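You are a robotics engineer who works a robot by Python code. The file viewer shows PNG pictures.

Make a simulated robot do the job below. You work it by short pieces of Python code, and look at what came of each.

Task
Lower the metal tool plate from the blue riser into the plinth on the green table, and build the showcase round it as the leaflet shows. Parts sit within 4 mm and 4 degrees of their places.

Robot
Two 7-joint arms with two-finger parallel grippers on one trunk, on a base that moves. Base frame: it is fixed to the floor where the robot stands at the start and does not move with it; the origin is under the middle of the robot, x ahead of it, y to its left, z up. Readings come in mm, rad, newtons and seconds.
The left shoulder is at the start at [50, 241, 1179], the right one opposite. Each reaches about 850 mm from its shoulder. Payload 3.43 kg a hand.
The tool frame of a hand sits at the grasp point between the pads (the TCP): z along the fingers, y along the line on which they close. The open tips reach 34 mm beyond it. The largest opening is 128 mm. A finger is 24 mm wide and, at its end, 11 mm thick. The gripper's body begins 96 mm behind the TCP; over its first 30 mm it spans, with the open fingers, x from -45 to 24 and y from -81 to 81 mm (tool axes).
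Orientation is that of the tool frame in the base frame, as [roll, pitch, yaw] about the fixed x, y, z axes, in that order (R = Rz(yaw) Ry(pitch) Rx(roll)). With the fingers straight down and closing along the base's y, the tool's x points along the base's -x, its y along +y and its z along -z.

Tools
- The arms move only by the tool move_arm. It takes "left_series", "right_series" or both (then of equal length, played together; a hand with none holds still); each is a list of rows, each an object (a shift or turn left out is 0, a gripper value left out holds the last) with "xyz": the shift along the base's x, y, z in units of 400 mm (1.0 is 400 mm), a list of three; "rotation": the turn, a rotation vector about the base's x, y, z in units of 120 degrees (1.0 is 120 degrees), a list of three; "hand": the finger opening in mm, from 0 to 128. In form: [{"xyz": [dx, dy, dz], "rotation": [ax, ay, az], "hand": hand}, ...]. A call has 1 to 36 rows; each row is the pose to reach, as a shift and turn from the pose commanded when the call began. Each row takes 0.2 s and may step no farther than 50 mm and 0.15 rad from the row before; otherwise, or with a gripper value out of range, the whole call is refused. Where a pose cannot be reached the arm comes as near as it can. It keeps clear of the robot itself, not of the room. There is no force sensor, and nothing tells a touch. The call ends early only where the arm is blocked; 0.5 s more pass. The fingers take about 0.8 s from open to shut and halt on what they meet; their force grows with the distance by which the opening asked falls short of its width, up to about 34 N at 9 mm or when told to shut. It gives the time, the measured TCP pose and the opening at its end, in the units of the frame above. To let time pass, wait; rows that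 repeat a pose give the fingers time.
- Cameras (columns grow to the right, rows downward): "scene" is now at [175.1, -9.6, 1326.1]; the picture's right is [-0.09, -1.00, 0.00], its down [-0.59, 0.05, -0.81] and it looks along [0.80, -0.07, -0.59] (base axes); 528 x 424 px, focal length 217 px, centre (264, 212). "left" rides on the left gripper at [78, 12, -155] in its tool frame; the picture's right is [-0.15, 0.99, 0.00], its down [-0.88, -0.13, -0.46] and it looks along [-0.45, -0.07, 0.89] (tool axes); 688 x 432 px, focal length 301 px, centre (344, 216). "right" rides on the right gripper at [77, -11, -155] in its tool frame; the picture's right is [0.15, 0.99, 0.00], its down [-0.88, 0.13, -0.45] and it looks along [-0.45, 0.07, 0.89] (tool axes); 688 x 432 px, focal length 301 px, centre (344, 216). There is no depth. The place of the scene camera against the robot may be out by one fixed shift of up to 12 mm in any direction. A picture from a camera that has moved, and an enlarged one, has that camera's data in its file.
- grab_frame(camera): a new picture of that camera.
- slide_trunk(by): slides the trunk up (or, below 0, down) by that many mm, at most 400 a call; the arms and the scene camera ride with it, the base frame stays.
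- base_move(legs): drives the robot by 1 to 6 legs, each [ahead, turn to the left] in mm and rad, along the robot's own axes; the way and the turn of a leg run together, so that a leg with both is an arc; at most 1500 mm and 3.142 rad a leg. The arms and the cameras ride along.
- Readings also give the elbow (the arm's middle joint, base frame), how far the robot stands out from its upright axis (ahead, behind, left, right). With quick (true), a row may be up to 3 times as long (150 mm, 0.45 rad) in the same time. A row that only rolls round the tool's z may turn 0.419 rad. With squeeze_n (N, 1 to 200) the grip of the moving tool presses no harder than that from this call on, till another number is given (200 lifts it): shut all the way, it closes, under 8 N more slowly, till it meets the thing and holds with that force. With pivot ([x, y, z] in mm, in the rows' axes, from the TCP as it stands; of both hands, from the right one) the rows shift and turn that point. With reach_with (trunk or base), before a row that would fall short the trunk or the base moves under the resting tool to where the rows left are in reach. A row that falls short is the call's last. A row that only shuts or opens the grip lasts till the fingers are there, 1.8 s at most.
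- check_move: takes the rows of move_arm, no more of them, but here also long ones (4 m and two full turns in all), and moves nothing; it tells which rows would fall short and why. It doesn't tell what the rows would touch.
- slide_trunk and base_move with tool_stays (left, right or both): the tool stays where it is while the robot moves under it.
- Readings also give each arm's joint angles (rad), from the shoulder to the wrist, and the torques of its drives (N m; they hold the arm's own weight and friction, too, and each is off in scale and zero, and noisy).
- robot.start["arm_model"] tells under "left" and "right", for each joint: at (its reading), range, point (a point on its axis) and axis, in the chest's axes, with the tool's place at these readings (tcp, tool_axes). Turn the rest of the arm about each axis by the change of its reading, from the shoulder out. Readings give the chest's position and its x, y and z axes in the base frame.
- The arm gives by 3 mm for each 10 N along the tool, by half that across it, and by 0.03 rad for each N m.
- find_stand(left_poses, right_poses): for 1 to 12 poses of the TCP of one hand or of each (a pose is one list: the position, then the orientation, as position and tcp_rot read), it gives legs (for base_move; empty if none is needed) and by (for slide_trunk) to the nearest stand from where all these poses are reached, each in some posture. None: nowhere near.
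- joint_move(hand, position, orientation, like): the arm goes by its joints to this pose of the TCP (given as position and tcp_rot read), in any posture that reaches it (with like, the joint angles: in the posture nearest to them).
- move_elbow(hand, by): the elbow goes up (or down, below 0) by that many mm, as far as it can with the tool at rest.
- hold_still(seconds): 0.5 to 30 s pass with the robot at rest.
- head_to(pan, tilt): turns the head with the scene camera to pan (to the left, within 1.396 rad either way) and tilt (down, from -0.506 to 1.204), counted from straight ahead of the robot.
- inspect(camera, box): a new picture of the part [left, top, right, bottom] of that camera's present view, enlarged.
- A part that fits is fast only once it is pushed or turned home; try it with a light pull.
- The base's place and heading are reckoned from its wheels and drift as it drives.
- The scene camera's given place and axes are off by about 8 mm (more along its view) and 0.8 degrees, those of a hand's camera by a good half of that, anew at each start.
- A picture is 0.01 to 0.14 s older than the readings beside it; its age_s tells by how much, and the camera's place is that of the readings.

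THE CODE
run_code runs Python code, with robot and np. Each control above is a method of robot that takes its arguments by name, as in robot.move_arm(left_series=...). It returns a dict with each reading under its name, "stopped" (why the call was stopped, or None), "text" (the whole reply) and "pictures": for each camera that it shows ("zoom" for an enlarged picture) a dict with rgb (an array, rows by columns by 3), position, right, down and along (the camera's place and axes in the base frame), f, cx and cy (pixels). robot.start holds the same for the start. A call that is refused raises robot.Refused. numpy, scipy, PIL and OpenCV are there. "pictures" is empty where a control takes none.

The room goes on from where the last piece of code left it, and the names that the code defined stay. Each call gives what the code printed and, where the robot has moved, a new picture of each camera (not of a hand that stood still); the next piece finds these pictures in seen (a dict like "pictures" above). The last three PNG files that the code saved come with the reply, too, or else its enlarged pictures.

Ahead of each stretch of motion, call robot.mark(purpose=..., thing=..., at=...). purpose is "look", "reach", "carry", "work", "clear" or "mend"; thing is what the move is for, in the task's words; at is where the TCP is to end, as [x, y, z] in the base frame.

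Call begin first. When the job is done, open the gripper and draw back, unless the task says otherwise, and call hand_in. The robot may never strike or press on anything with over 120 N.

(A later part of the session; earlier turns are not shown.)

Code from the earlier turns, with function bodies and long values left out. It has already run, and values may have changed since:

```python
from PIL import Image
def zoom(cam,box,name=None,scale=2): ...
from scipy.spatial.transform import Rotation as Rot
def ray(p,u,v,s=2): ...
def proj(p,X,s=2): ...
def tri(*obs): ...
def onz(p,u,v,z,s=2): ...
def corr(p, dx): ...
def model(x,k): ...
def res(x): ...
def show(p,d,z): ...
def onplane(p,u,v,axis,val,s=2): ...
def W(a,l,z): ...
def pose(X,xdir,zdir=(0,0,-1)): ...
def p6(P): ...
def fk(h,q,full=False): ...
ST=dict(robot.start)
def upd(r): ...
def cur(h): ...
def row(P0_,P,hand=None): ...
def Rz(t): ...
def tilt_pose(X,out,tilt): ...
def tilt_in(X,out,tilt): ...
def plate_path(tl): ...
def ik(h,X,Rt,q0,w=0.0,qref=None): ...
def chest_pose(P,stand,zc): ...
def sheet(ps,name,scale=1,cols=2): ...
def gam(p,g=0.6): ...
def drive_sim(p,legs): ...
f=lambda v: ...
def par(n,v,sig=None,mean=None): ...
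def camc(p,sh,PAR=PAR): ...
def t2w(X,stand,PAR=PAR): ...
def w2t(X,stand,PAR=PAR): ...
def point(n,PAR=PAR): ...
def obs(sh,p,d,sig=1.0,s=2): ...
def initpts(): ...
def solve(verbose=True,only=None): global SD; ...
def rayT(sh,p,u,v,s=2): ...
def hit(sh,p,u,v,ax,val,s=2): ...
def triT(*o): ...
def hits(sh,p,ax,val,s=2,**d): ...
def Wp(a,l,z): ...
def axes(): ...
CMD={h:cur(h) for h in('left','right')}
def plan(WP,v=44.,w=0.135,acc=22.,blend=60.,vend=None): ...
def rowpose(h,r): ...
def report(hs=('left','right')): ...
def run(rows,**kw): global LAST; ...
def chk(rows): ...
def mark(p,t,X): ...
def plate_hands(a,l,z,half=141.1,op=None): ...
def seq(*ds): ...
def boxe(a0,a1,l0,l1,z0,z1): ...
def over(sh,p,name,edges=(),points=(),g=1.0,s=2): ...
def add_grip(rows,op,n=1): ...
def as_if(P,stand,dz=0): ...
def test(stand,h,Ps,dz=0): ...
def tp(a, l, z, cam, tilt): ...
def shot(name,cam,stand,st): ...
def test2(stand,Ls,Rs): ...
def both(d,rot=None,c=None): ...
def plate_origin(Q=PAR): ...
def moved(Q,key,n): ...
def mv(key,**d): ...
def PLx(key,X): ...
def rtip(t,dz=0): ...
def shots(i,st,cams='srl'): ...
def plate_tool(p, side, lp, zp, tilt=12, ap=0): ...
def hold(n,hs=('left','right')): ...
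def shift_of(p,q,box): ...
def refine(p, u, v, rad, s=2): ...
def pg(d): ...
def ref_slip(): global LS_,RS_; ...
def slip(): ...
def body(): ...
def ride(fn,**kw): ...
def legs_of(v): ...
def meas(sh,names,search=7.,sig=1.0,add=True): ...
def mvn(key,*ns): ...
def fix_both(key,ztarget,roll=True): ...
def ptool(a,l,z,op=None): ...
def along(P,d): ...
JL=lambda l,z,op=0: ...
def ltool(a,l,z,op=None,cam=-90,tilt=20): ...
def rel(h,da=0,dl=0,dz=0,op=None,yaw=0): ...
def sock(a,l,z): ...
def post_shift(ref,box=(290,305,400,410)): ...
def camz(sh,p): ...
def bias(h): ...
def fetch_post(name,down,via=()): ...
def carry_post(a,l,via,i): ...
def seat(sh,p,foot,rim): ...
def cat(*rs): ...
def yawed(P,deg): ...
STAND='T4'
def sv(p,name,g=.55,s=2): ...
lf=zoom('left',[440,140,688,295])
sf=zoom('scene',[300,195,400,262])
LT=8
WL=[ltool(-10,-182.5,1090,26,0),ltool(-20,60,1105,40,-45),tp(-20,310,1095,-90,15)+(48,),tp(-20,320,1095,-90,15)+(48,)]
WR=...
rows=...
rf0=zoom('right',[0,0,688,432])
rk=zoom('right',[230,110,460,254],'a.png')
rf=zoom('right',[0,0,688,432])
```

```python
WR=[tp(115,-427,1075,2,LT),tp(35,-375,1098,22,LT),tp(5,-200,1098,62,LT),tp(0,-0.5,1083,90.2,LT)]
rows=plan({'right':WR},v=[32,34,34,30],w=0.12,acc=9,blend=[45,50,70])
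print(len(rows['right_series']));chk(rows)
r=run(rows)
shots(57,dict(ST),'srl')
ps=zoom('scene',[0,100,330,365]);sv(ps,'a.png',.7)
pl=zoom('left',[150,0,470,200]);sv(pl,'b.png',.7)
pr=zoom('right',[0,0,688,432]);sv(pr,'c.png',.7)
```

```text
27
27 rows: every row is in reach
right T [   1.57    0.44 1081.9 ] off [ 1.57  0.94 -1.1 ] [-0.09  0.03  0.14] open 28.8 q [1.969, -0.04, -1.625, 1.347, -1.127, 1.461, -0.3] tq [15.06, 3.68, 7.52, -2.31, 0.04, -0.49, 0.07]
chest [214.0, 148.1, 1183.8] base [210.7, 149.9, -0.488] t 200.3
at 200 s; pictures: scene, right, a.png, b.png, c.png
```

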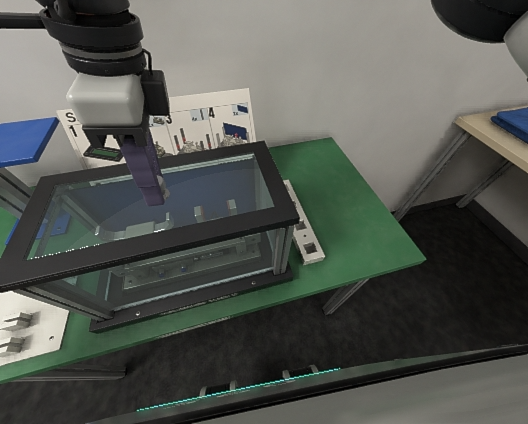

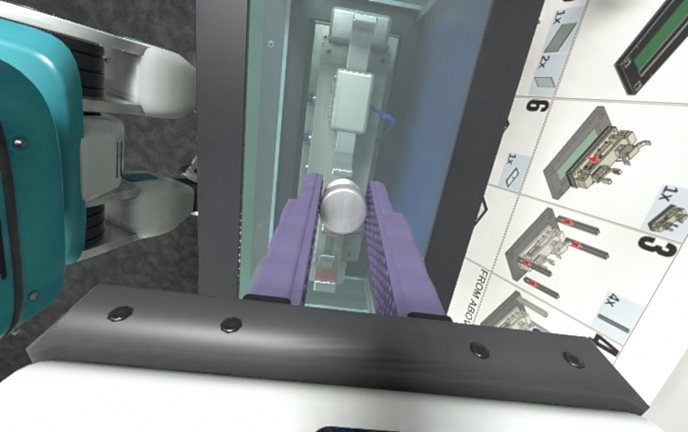

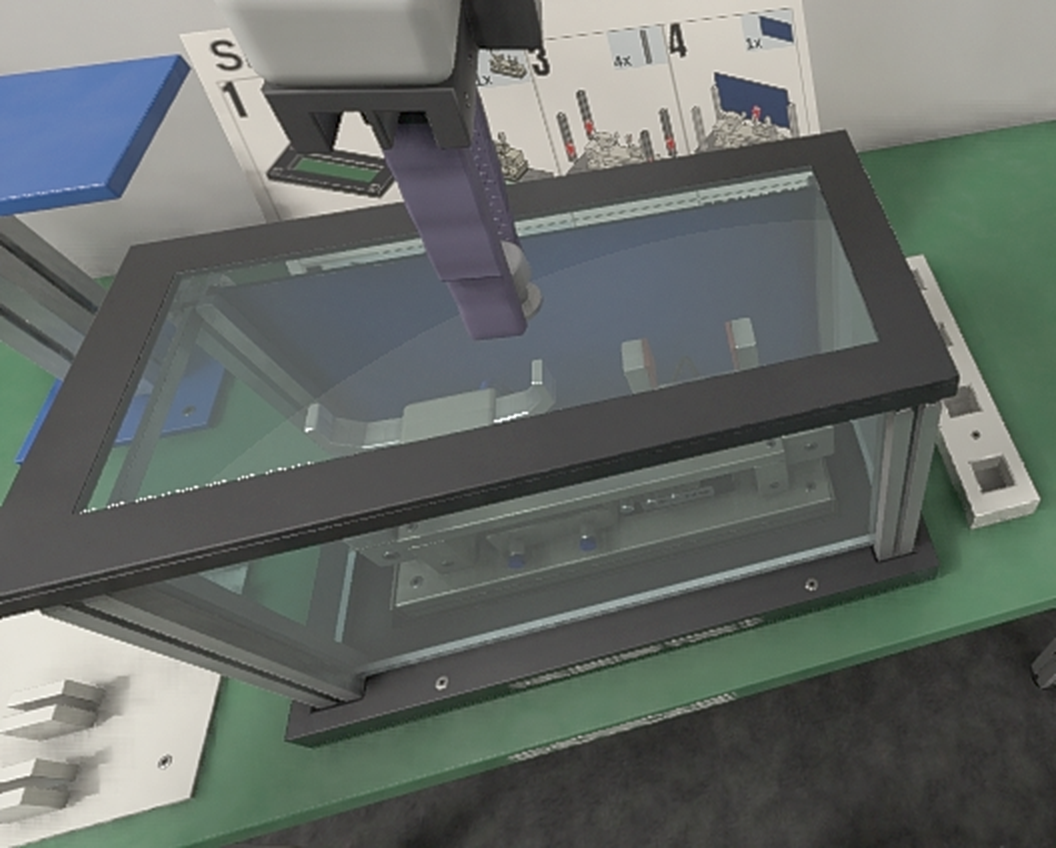

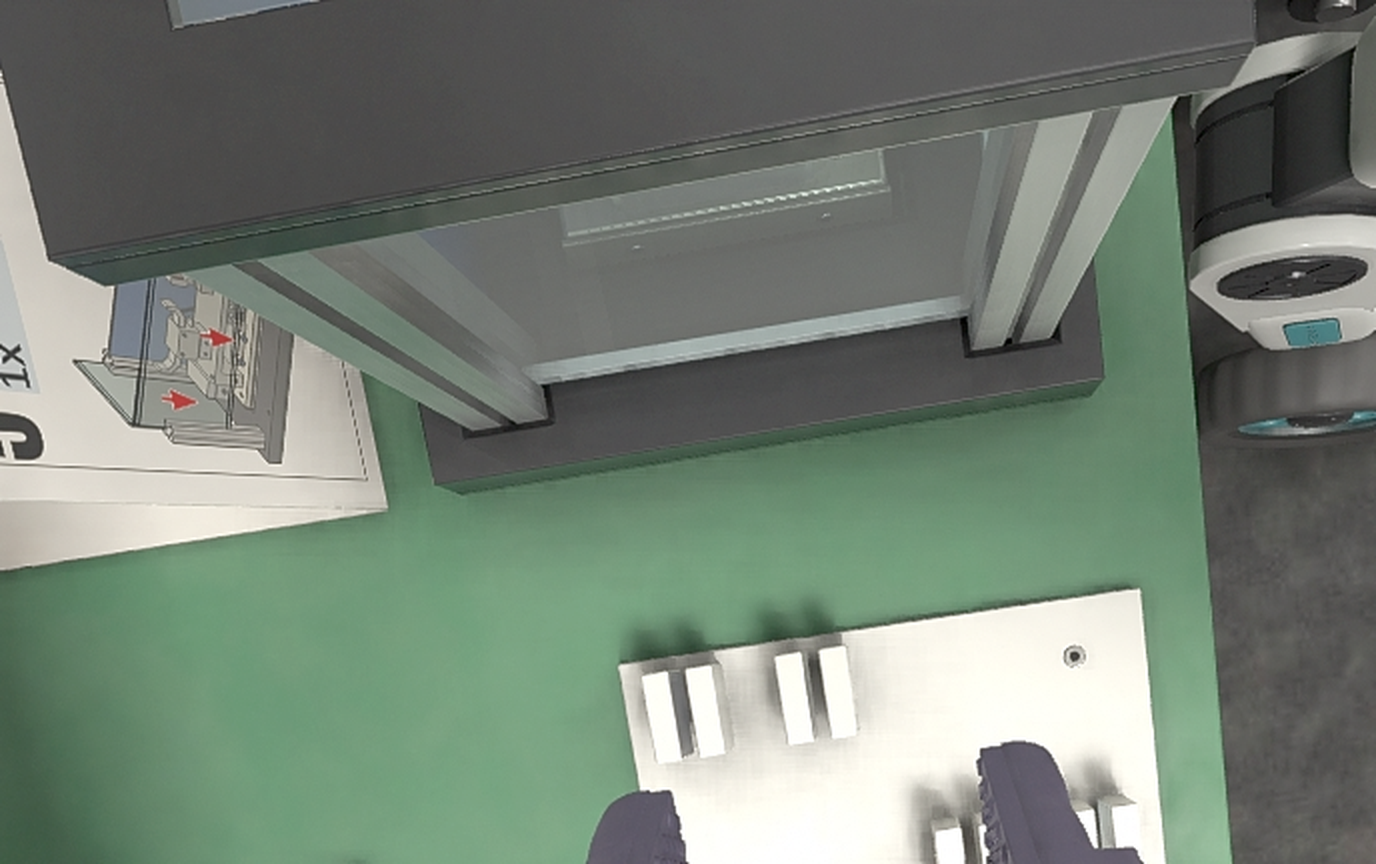

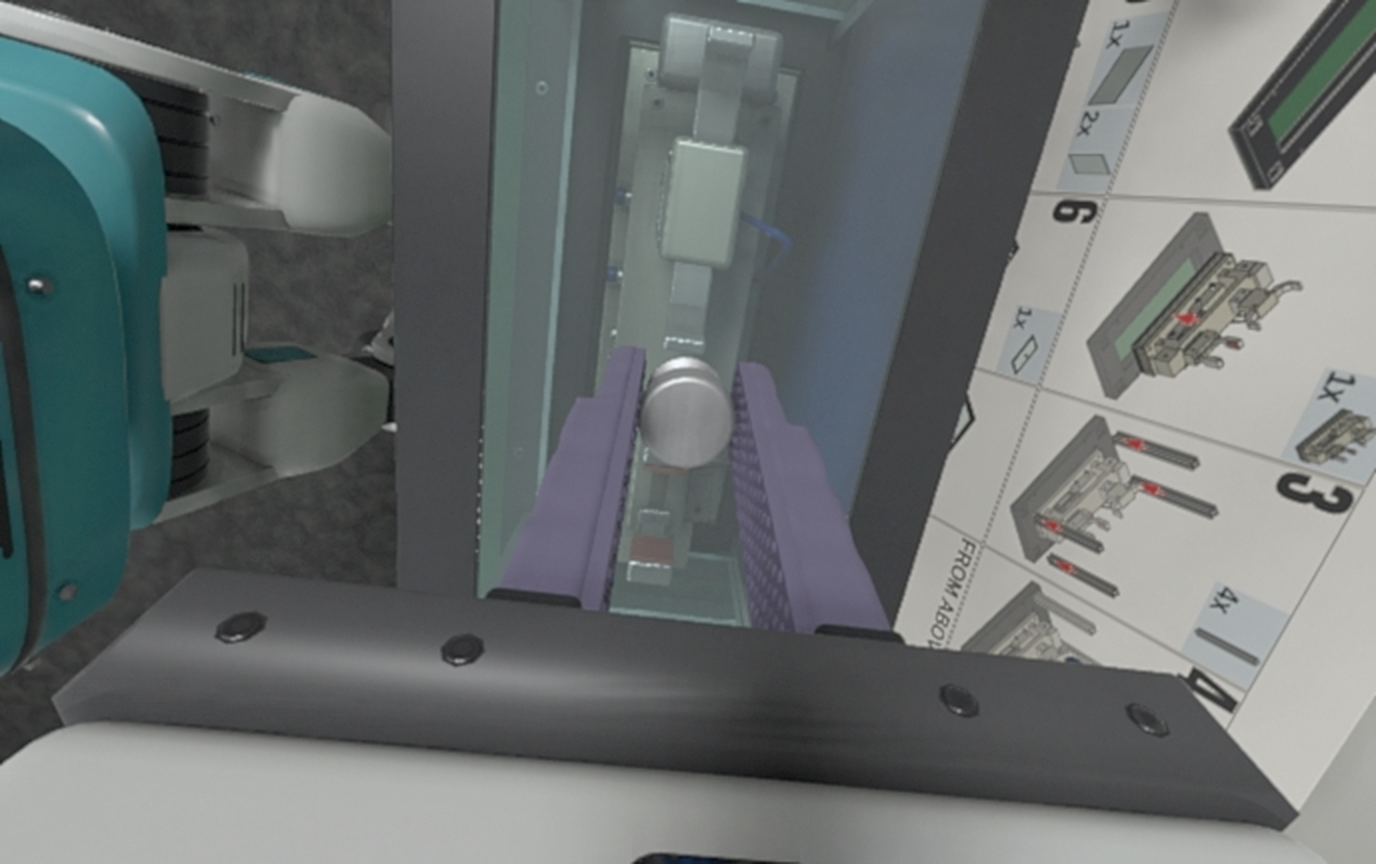

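```python
t=meas('s57',['sFL','sFR','hF','kR'])+meas('l57',['kR','rbFR','rbFL','rbBR'])+meas('r57',['sFL'])
solve(False);A_,L_=axes()
zs=[zoom('scene',b) for b in ([10,150,98,221],[220,120,308,191],[235,180,323,251],[0,230,88,301])]
zl=[zoom('left',b) for b in ([140,0,255,72+8],[370,0,485,72])]
def sheet2(ps,name,g=.6,cols=2):
    ims=[gam(p,g) for p in ps];h,w=ims[0].shape[:2];rows_=-(-len(ims)//cols);S=np.zeros((h*rows_,w*cols,3),np.uint8)
    for i,im in enumerate(ims):S[(i//cols)*h:(i//cols)*h+im.shape[0],(i%cols)*w:(i%cols)*w+im.shape[1]]=im
    Image.fromarray(S).save(name)
sheet2(zs,'a.png');sv(zl[0],'b.png');sv(zl[1],'c.png')
print([p['rgb'].shape for p in zs+zl])
```

```text
s57 sFL shift mm [ 0.18 -0.9 ] score 1.04 
s57 sFR shift mm [ 0.34 -0.79] score 0.96 
s57 hF shift mm [ 0.28 -0.73] score 1.04 
s57 kR shift mm [ 0.13 -0.9 ] score 1.05 
l57 kR shift mm [-0.42  0.7 ] score 1.11 
l57 rbFR shift mm [-0.87  0.72] score 0.63 
l57 rbFL shift mm [-0.67  0.31] score 0.59 
l57 rbBR shift mm [-1.16  0.85] score 0.85 
r57 sFL shift mm [-0.31  0.3 ] score 0.25 
[(424, 528, 3), (424, 528, 3), (424, 528, 3), (424, 528, 3), (432, 688, 3), (432, 688, 3)]
at 200 s; pictures: a.png, b.png, c.png
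```

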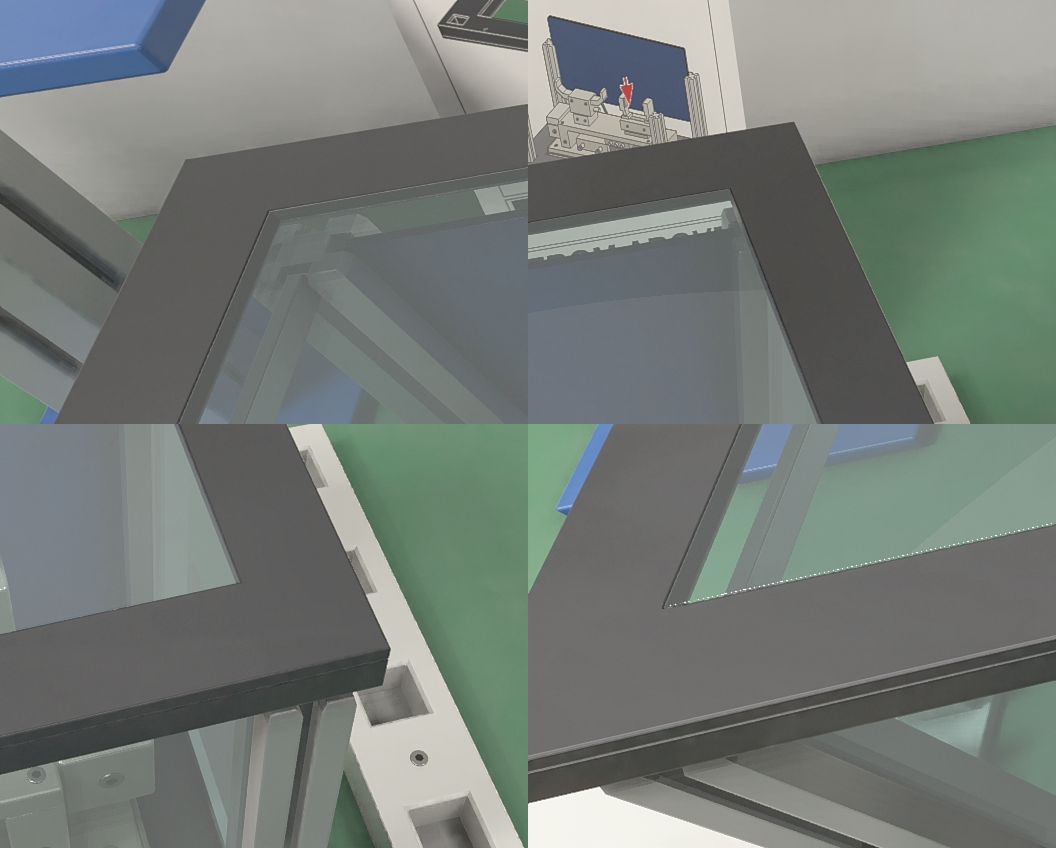

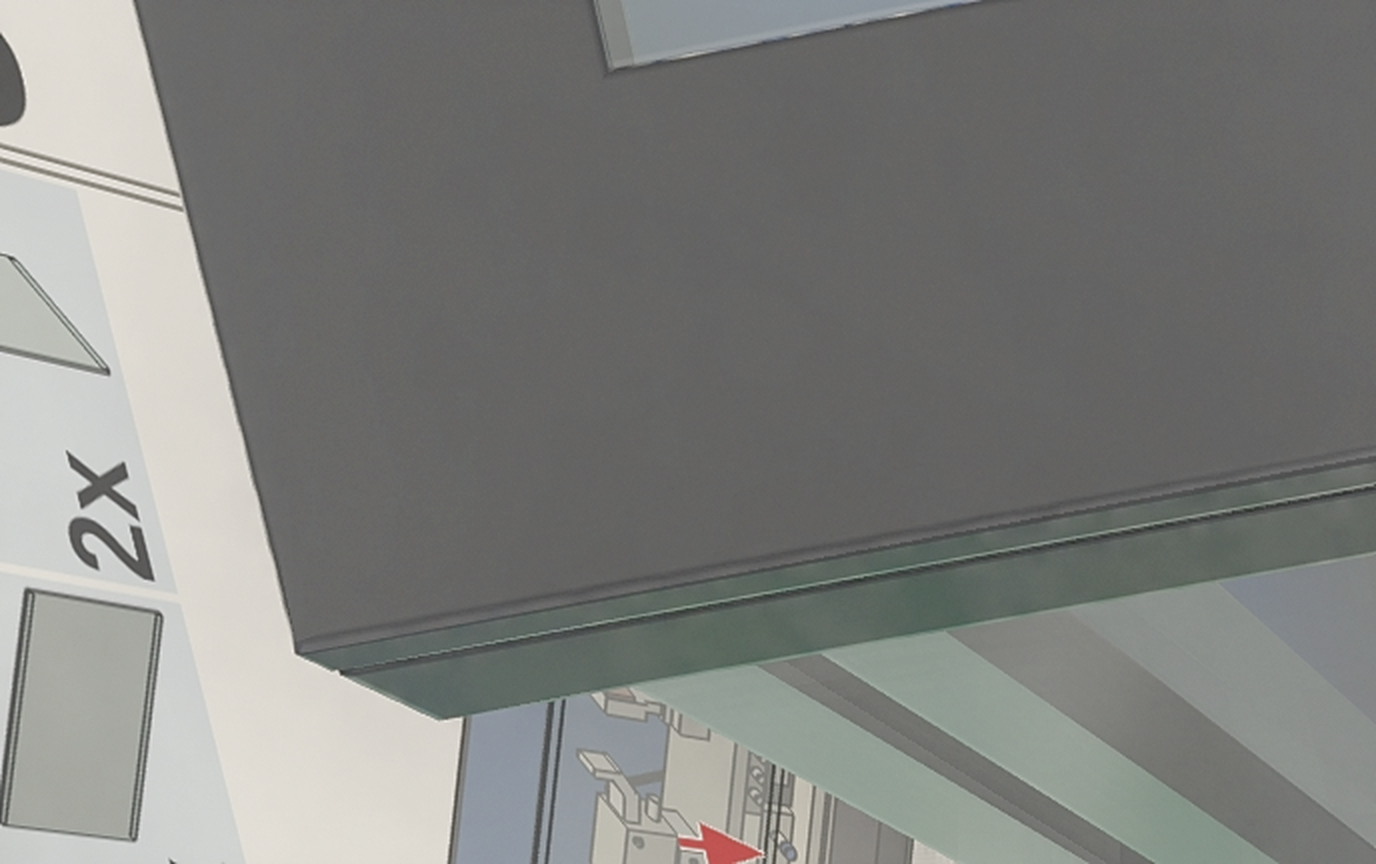

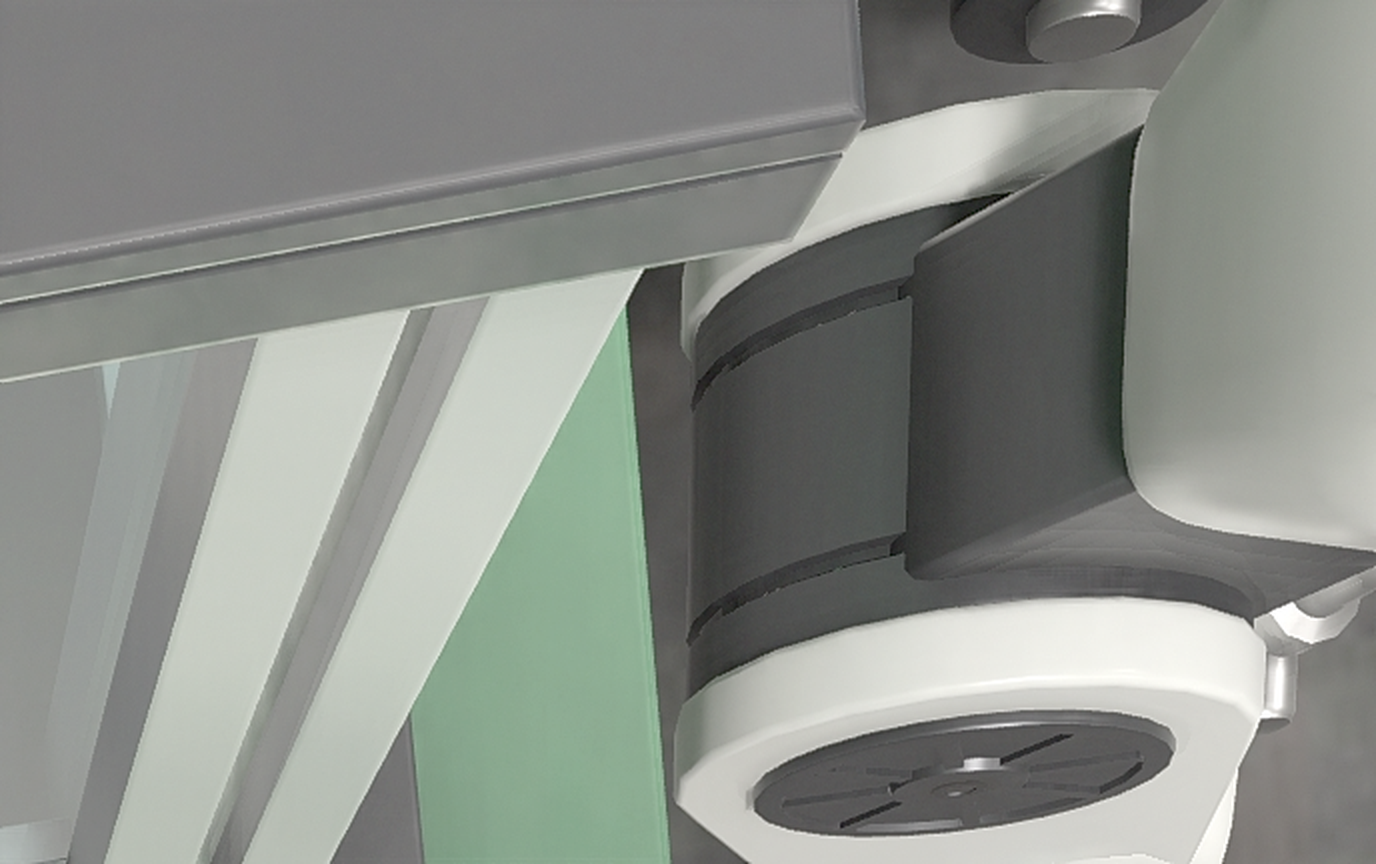

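```python
from scipy.optimize import least_squares
def lidfit(O,z0=1042):
    def model(x,k):
        ha,hl,ia,il,h=x[6:11]
        sa=1 if k[1]=='B' else -1;sl=1 if k[2]=='L' else -1
        p={'o':[sa*ha,sl*hl,-.5],'i':[sa*ia,sl*il,0],'b':[sa*ha,sl*hl,-h]}[k[0]]
        return Rot.from_rotvec(np.radians(x[3:6])).apply(p)+x[:3]
    def f(x):
        r=[]
        for k,sh,p,u,v,s in O:
            c,d=rayT(sh,p,u,v,s);e=model(x,k)-c;r+=list((e-d*(e@d))/.4)
        return np.r_[r,(x[6:11]-[99,199,69.2,169.2,16])/.7]
    s=least_squares(f,np.r_[0,0,z0,0,0,0,99,199,69.2,169.2,16]);print('centre',s.x[:3],'rot',s.x[3:6],'dims',s.x[6:])
    print('res mm',np.linalg.norm(s.fun[:-5].reshape(-1,3),axis=1)*.4);return s.x
O=[('oBL','s57',zs[0],185,159,1),('iBL','s57',zs[0],269,211,1),('oBR','s57',zs[1],266,122,1),('iBR','s57',zs[1],202,188,1),('oFR','s57',zs[2],390,226,1),('iFR','s57',zs[2],241,159,1),('bFR','s57',zs[2],384,260,1),('iFL','s57',zs[3],137,183,1),
('oBL','l57',zl[0],295,650,2),('iBL','l57',zl[0],608,72,2),('bBL','l57',zl[0],440,719,2),('oFL','l57',zl[1],864,118,2),('bFL','l57',zl[1],790,240,2)]
x=lidfit(O);x=lidfit(O[:8])
# posts as the same cameras see them
hits('l57',zl[0],'l',194.5,BLouter=(636,687),BLouter2=(915,833))
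hits('l57',zl[1],'l',194.5,FLouter=(644,268),FLouter2=(331,860))
hits('s57',zs[2],'a',-94.5,s=1,FRouter=(356,705-424),FRouter2=(333,845-424))
hits('r57',pr,'z',1042.3,f0=(390,2),f1=(398,583),b0=(1089,2),b1=(897,630))
```

```text
centre [   1.84    1.04 1041.53] rot [-0.    0.07  0.29] dims [ 99.65 199.74  69.77 169.9   16.18]
res mm [0.25 0.05 0.21 0.22 0.24 0.25 0.44 0.34 0.05 0.28 0.35 0.15 0.15]
centre [   0.8     0.46 1042.57] rot [ 0.06 -0.01  0.31] dims [ 99.25 198.84  69.41 169.17  15.76]
res mm [0.01 0.09 0.22 0.23 0.19 0.2  0.36 0.19]
   BLouter [  95.29  194.5  1004.34]
   BLouter2 [ 94.53 194.5  957.75]
   FLouter [ -94.54  194.5  1007.86]
   FLouter2 [-94.41 194.5  860.31]
   FRouter [ -94.5  -194.14 1014.51]
   FRouter2 [ -94.5  -196.3   933.01]
   f0 [ -98.28  103.54 1042.3 ]
   f1 [ -97.16  -89.51 1042.3 ]
   b0 [  99.65  135.3  1042.3 ]
   b1 [ 102.53  -84.67 1042.3 ]
at 200 s; pictures: none, as the robot has not moved
```

```python
r=run(plan({'right':[rel('right',-1.5,-0.7,-5.5,None,-0.3)]},v=3,acc=3))
shots(58,dict(ST),'srl')
zs=[zoom('scene',b) for b in ([10,150,98,221],[220,120,308,191],[235,180,323,251],[0,230,88,301])]
zl=[zoom('left',b) for b in ([140,0,255,72+8],[370,0,485,72])]
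sheet2(zs,'a.png');sv(zl[0],'b.png');sv(zl[1],'c.png')
```

```text
right T [  -0.6    -2.44 1075.9 ] off [ 0.86 -1.19 -1.6 ] [ 0.02 -0.03 -0.26] open 28.8 q [1.97, -0.031, -1.648, 1.372, -1.124, 1.433, -0.286] tq [15.07, 3.34, 7.35, -2.24, 0.17, -0.48, -0.06]
chest [213.8, 149.1, 1185.3] base [210.7, 149.8, -0.488] t 201.2
at 201 s; pictures: scene, right, a.png, b.png, c.png
```

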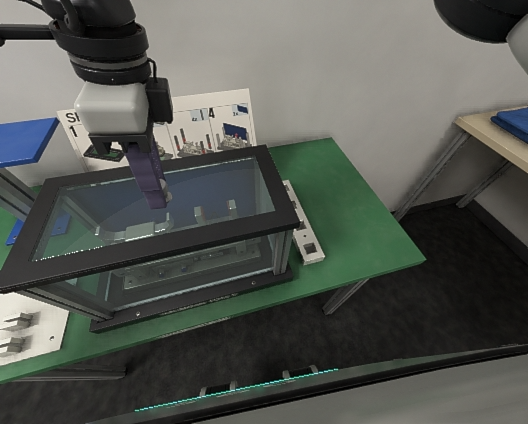

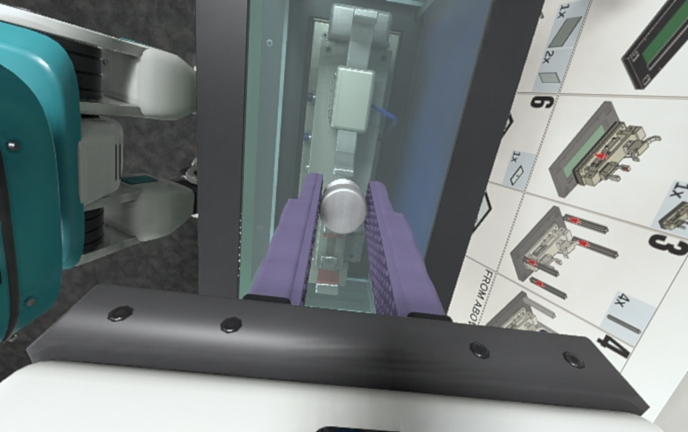

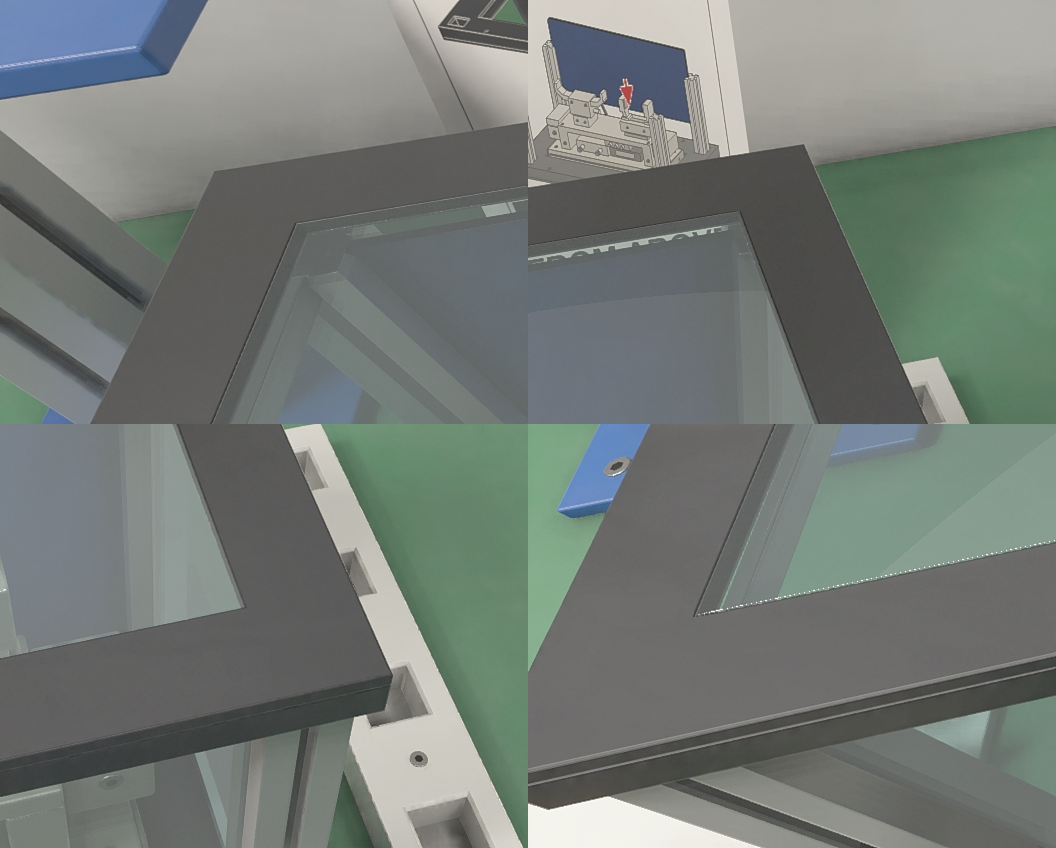

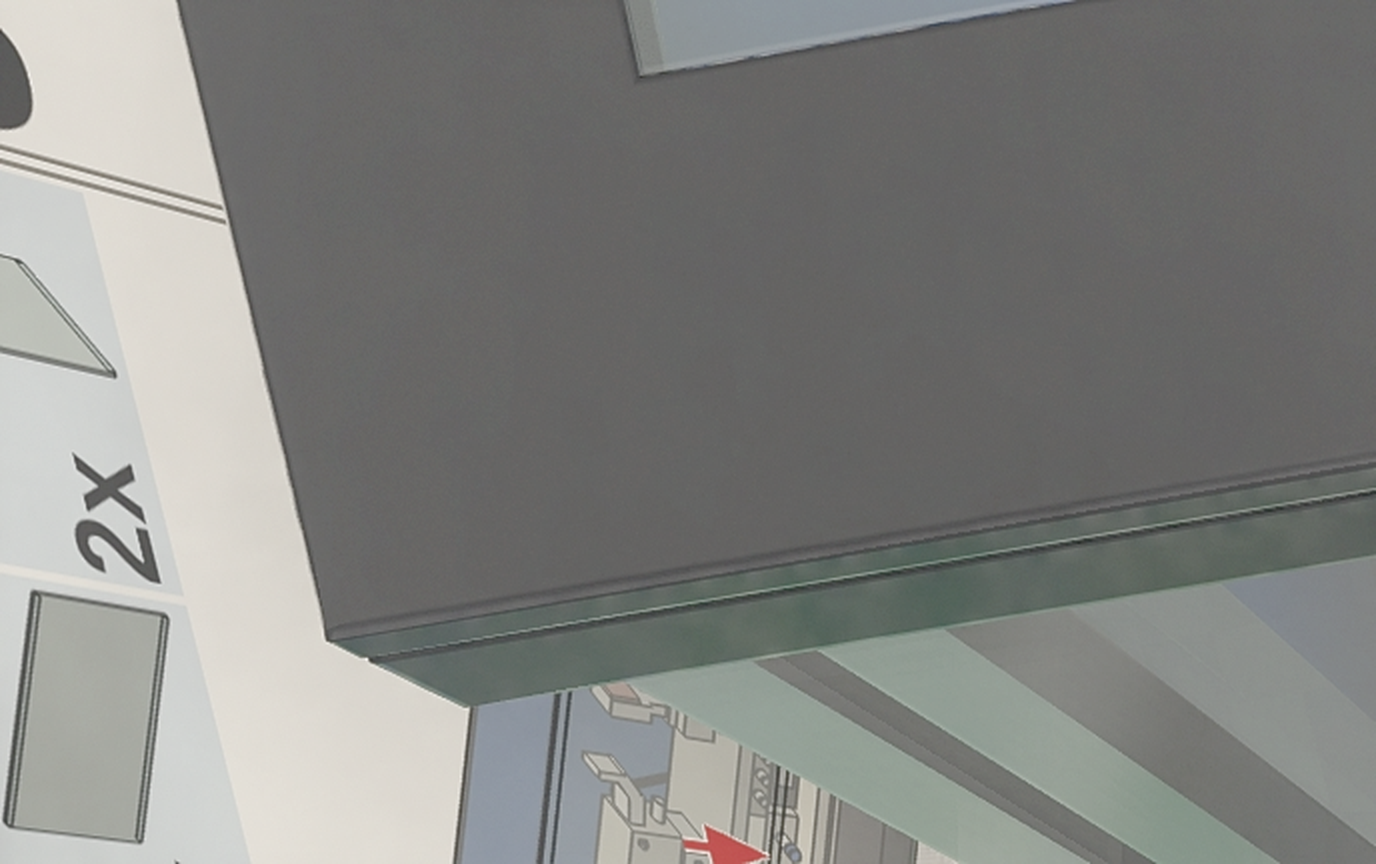

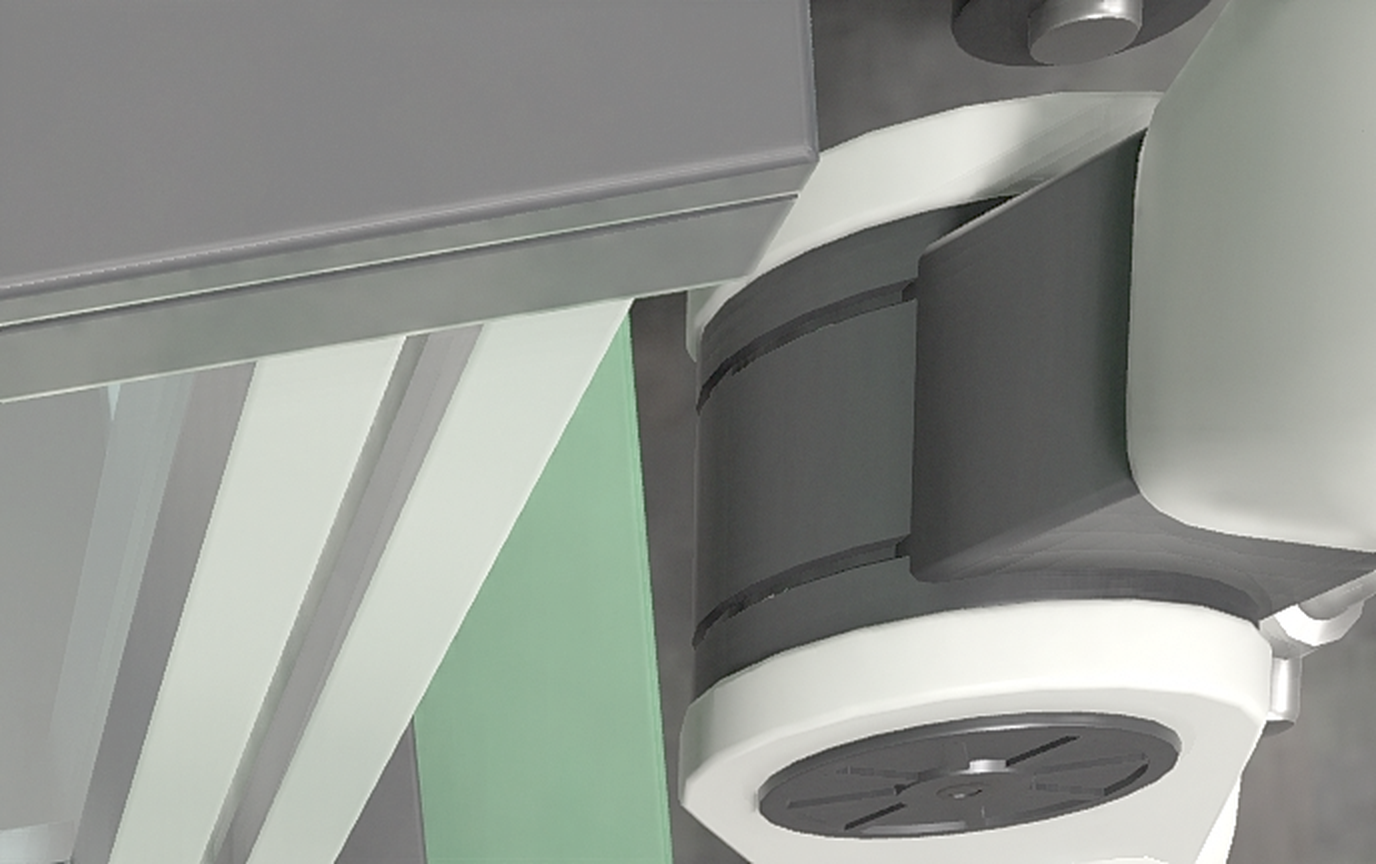

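```python
t=meas('s58',['sFL','sFR','hF','kR'])+meas('l58',['kR','rbFR','rbFL','rbBR'])
solve(False);A_,L_=axes()
O=[('oBL','s58',zs[0],215,171,1),('iBL','s58',zs[0],297,224,1),('oBR','s58',zs[1],804-528,145,1),('iBR','s58',zs[1],740-528,211,1),('oFR','s58',zs[2],392,677-424,1),('iFR','s58',zs[2],245,607-424,1),('bFR','s58',zs[2],386,710-424,1),('iFL','s58',zs[3],695-528,615-424,1),('bFL','s58',zs[3],551-528,808-424,1),
('oBL','l58',zl[0],326,636,2),('iBL','l58',zl[0],638,78,2),('bBL','l58',zl[0],468,707,2),('oFL','l58',zl[1],819,158,2),('bFL','l58',zl[1],747,277,2)]
x=lidfit(O,1036)
```

```text
s58 sFL shift mm [ 0.26 -0.67] score 1.05 
s58 sFR shift mm [ 0.38 -0.78] score 0.95 
s58 hF shift mm [ 0.44 -0.95] score 1.02 
s58 kR shift mm [ 0.24 -0.52] score 1.04 
l58 kR shift mm [-0.37  0.65] score 1.12 
l58 rbFR shift mm [-0.63  0.65] score 0.67 
l58 rbFL shift mm [-0.28  0.38] score 0.58 
l58 rbBR shift mm [-0.8   0.72] score 0.87 
centre [   0.86   -0.62 1035.62] rot [ 0.11  0.16 -0.37] dims [ 99.65 199.64  69.68 169.89  16.49]
res mm [0.22 0.05 0.11 0.23 0.36 0.08 0.48 0.23 0.32 0.05 0.32 0.38 0.28 0.1 ]
at 201 s; pictures: 775_zoom.png, 776_zoom.png, 777_zoom.png
```

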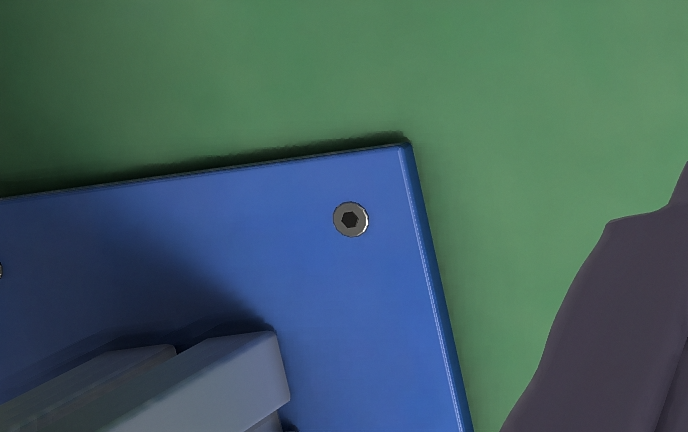

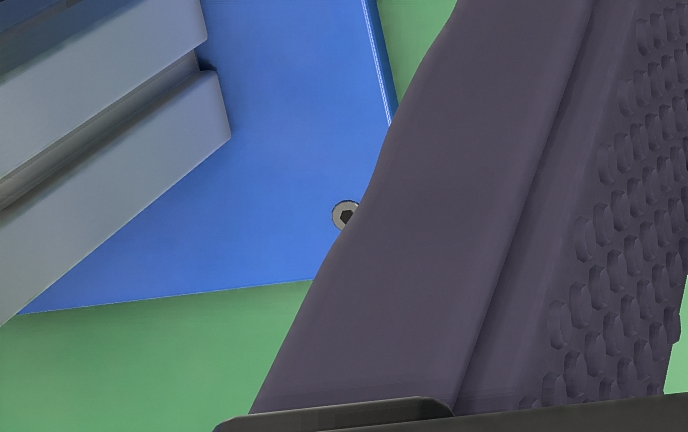

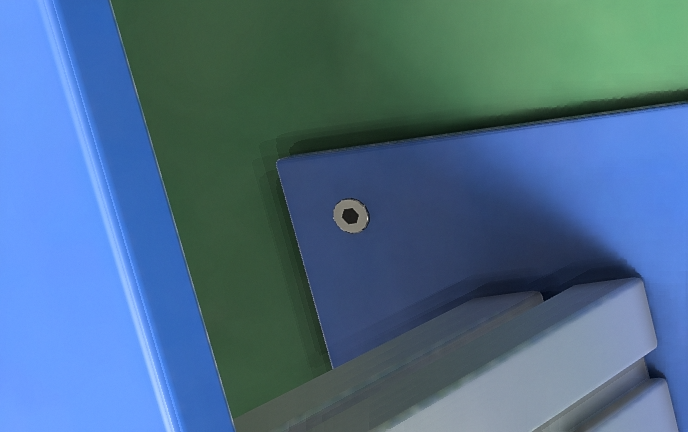

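```python
r=run(plan({'right':[rel('right',-0.5,0.5,-2,None,0.2),rel('right',-0.5,0.5,-17,None,0.2)]},v=[2,4],acc=3,blend=1))
shots(59,dict(ST),'srl')
t=meas('s59',['sFL','sFR','hF','kR'])+meas('l59',['kR','rbFR','rbBR'])
solve(False);A_,L_=axes()
zs=[zoom('scene',b) for b in ([10,150,98,221],[220,120,308,191],[235,180,323,251],[0,230,88,301])]
zl=[zoom('left',b) for b in ([140,0,255,72+8],[370,0,485,72])]
sheet2(zs,'a.png');sv(zl[0],'b.png');sv(zl[1],'c.png')
```

```text
right T [  -1.05    0.29 1062.5 ] off [0.91 1.04 2.  ] [ 0.08 -0.2   0.09] open 28.8 q [1.95, -0.03, -1.662, 1.395, -1.143, 1.405, -0.281] tq [12.49, 2.76, 5.42, -1.61, 0.15, -0.04, -0.03]
chest [213.5, 149.3, 1185.3] base [210.7, 149.9, -0.488] t 202.4
s59 sFL shift mm [ 0.08 -0.8 ] score 1.05 
s59 sFR shift mm [ 0.21 -0.67] score 0.97 
s59 hF shift mm [ 0.2  -0.64] score 1.05 
s59 kR shift mm [ 0.08 -0.8 ] score 1.06 
l59 kR shift mm [-0.34  0.57] score 1.11 
l59 rbFR shift mm [-0.63  0.55] score 0.63 
l59 rbBR shift mm [-0.85  0.62] score 0.85
at 202 s; pictures: scene, right, a.png, b.png, c.png
```

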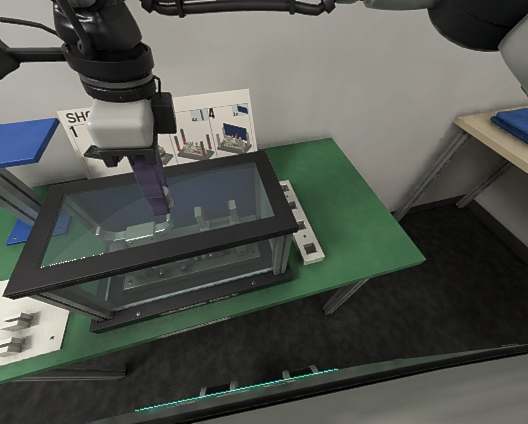

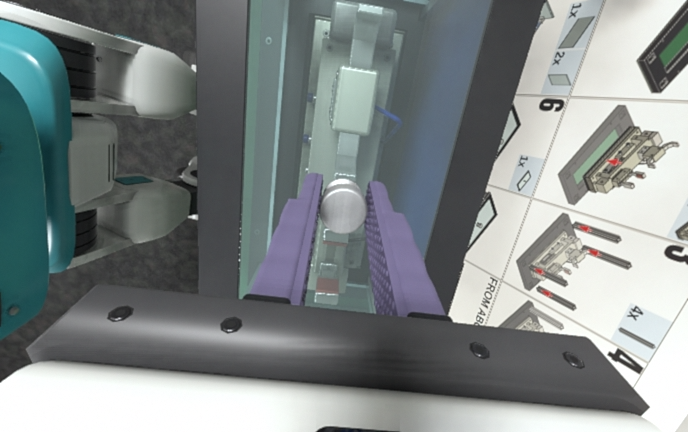

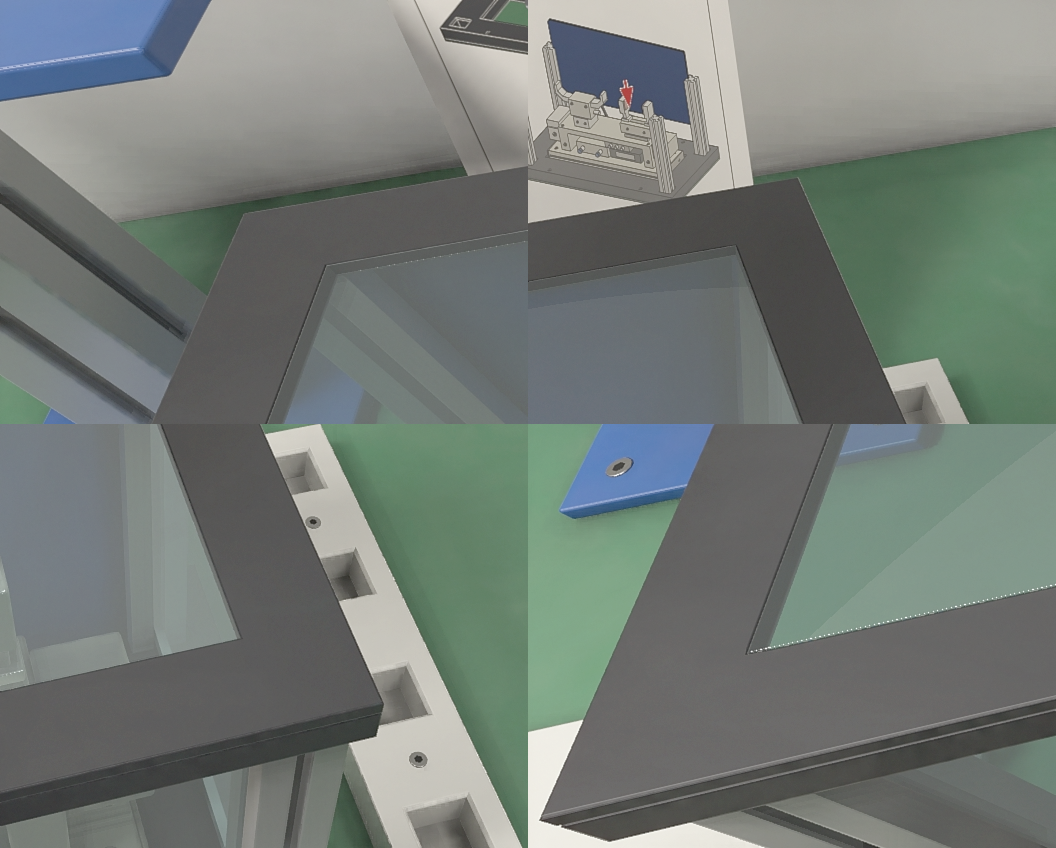

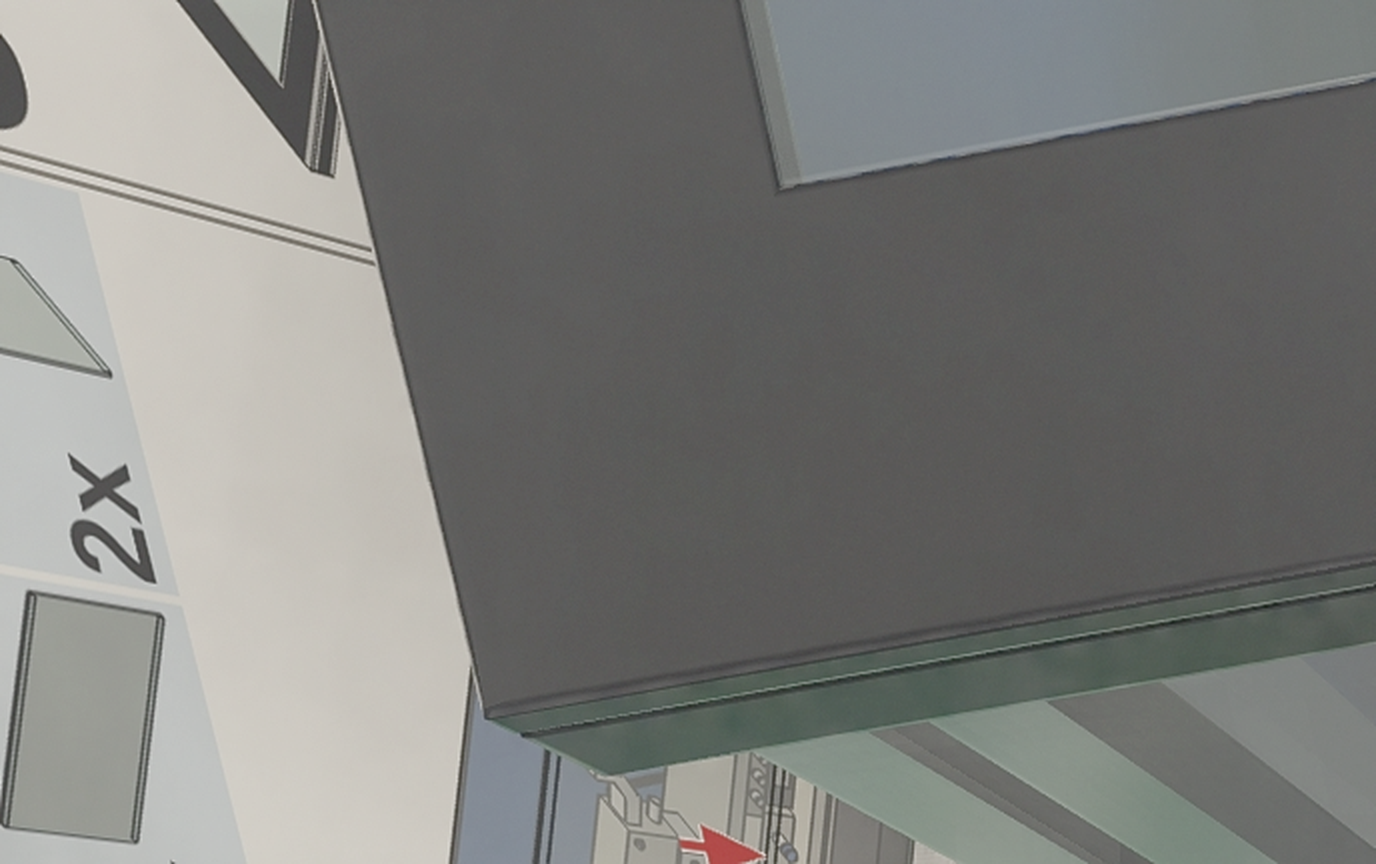

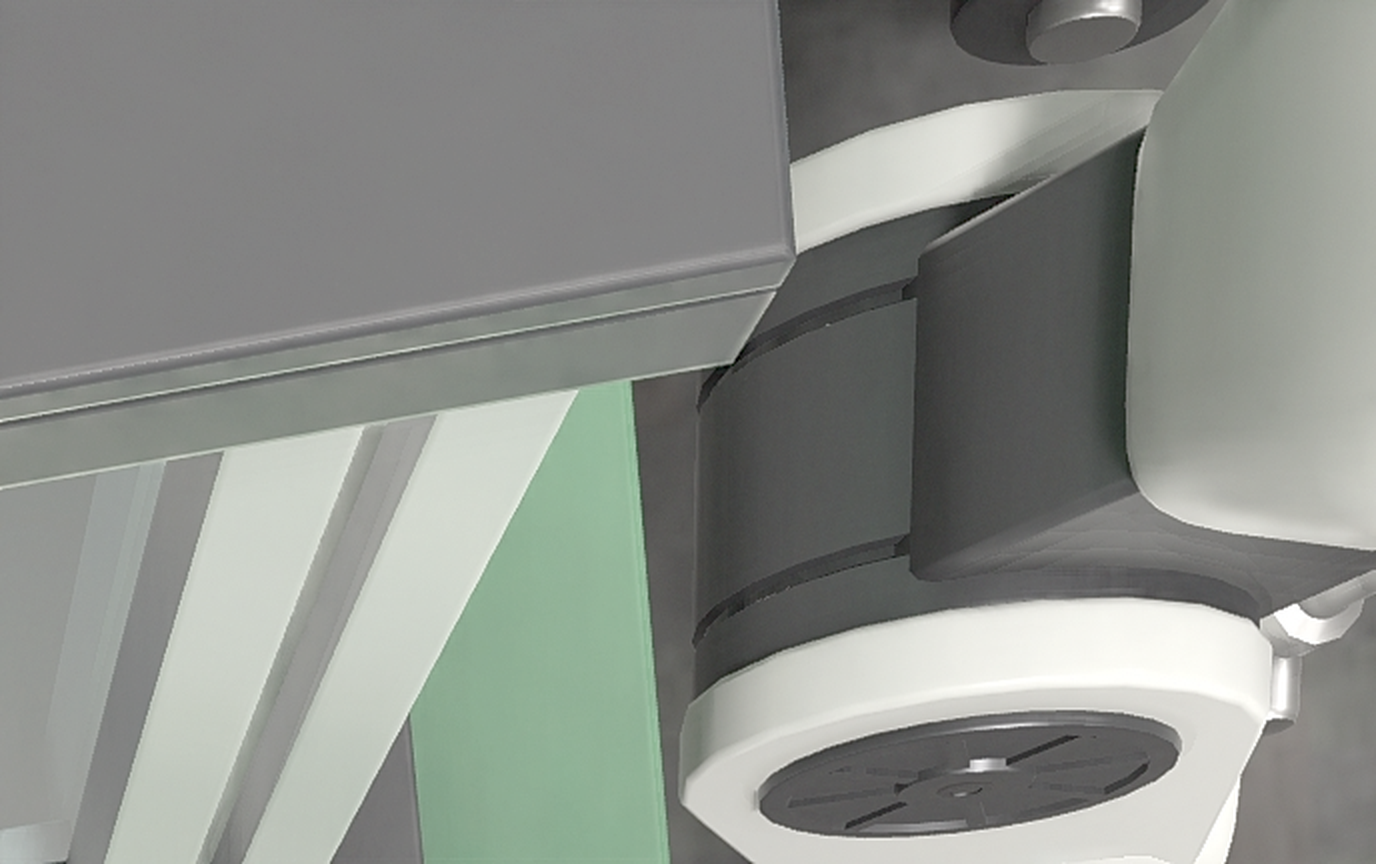

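```python
O=[('oBL','s59',zs[0],244,213,1),('iBL','s59',zs[0],326,265,1),('oBR','s59',zs[1],799-528,179,1),('iBR','s59',zs[1],736-528,245,1),('oFR','s59',zs[2],383,704-424,1),('iFR','s59',zs[2],241,639-424,1),('bFR','s59',zs[2],377,736-424,1),('iFL','s59',zs[3],747-528,654-424,1),('bFL','s59',zs[3],610-528,841-424,1),('oFL','s59',zs[3],540-528,819-424,1),
('oBL','l59',zl[0],484,714,2),('iBL','l59',zl[0],778,192,2),('bBL','l59',zl[0],610,776,2),('oFL','l59',zl[1],797,256,2),('bFL','l59',zl[1],732,364,2)]
x=lidfit(O,1022)
z1=zoom('scene',[150,110,260,170],'a.png')
z2=zoom('right',[460,60,688,300],'b.png')
```

```text
centre [  -0.33    0.29 1021.7 ] rot [ 0.05 -0.04  0.16] dims [ 99.52 199.74  69.9  169.91  16.53]
res mm [0.41 0.06 0.25 0.14 0.2  0.14 0.32 0.14 0.15 0.14 0.15 0.38 0.34 0.26 0.31]
at 202 s; pictures: a.png, b.png
```

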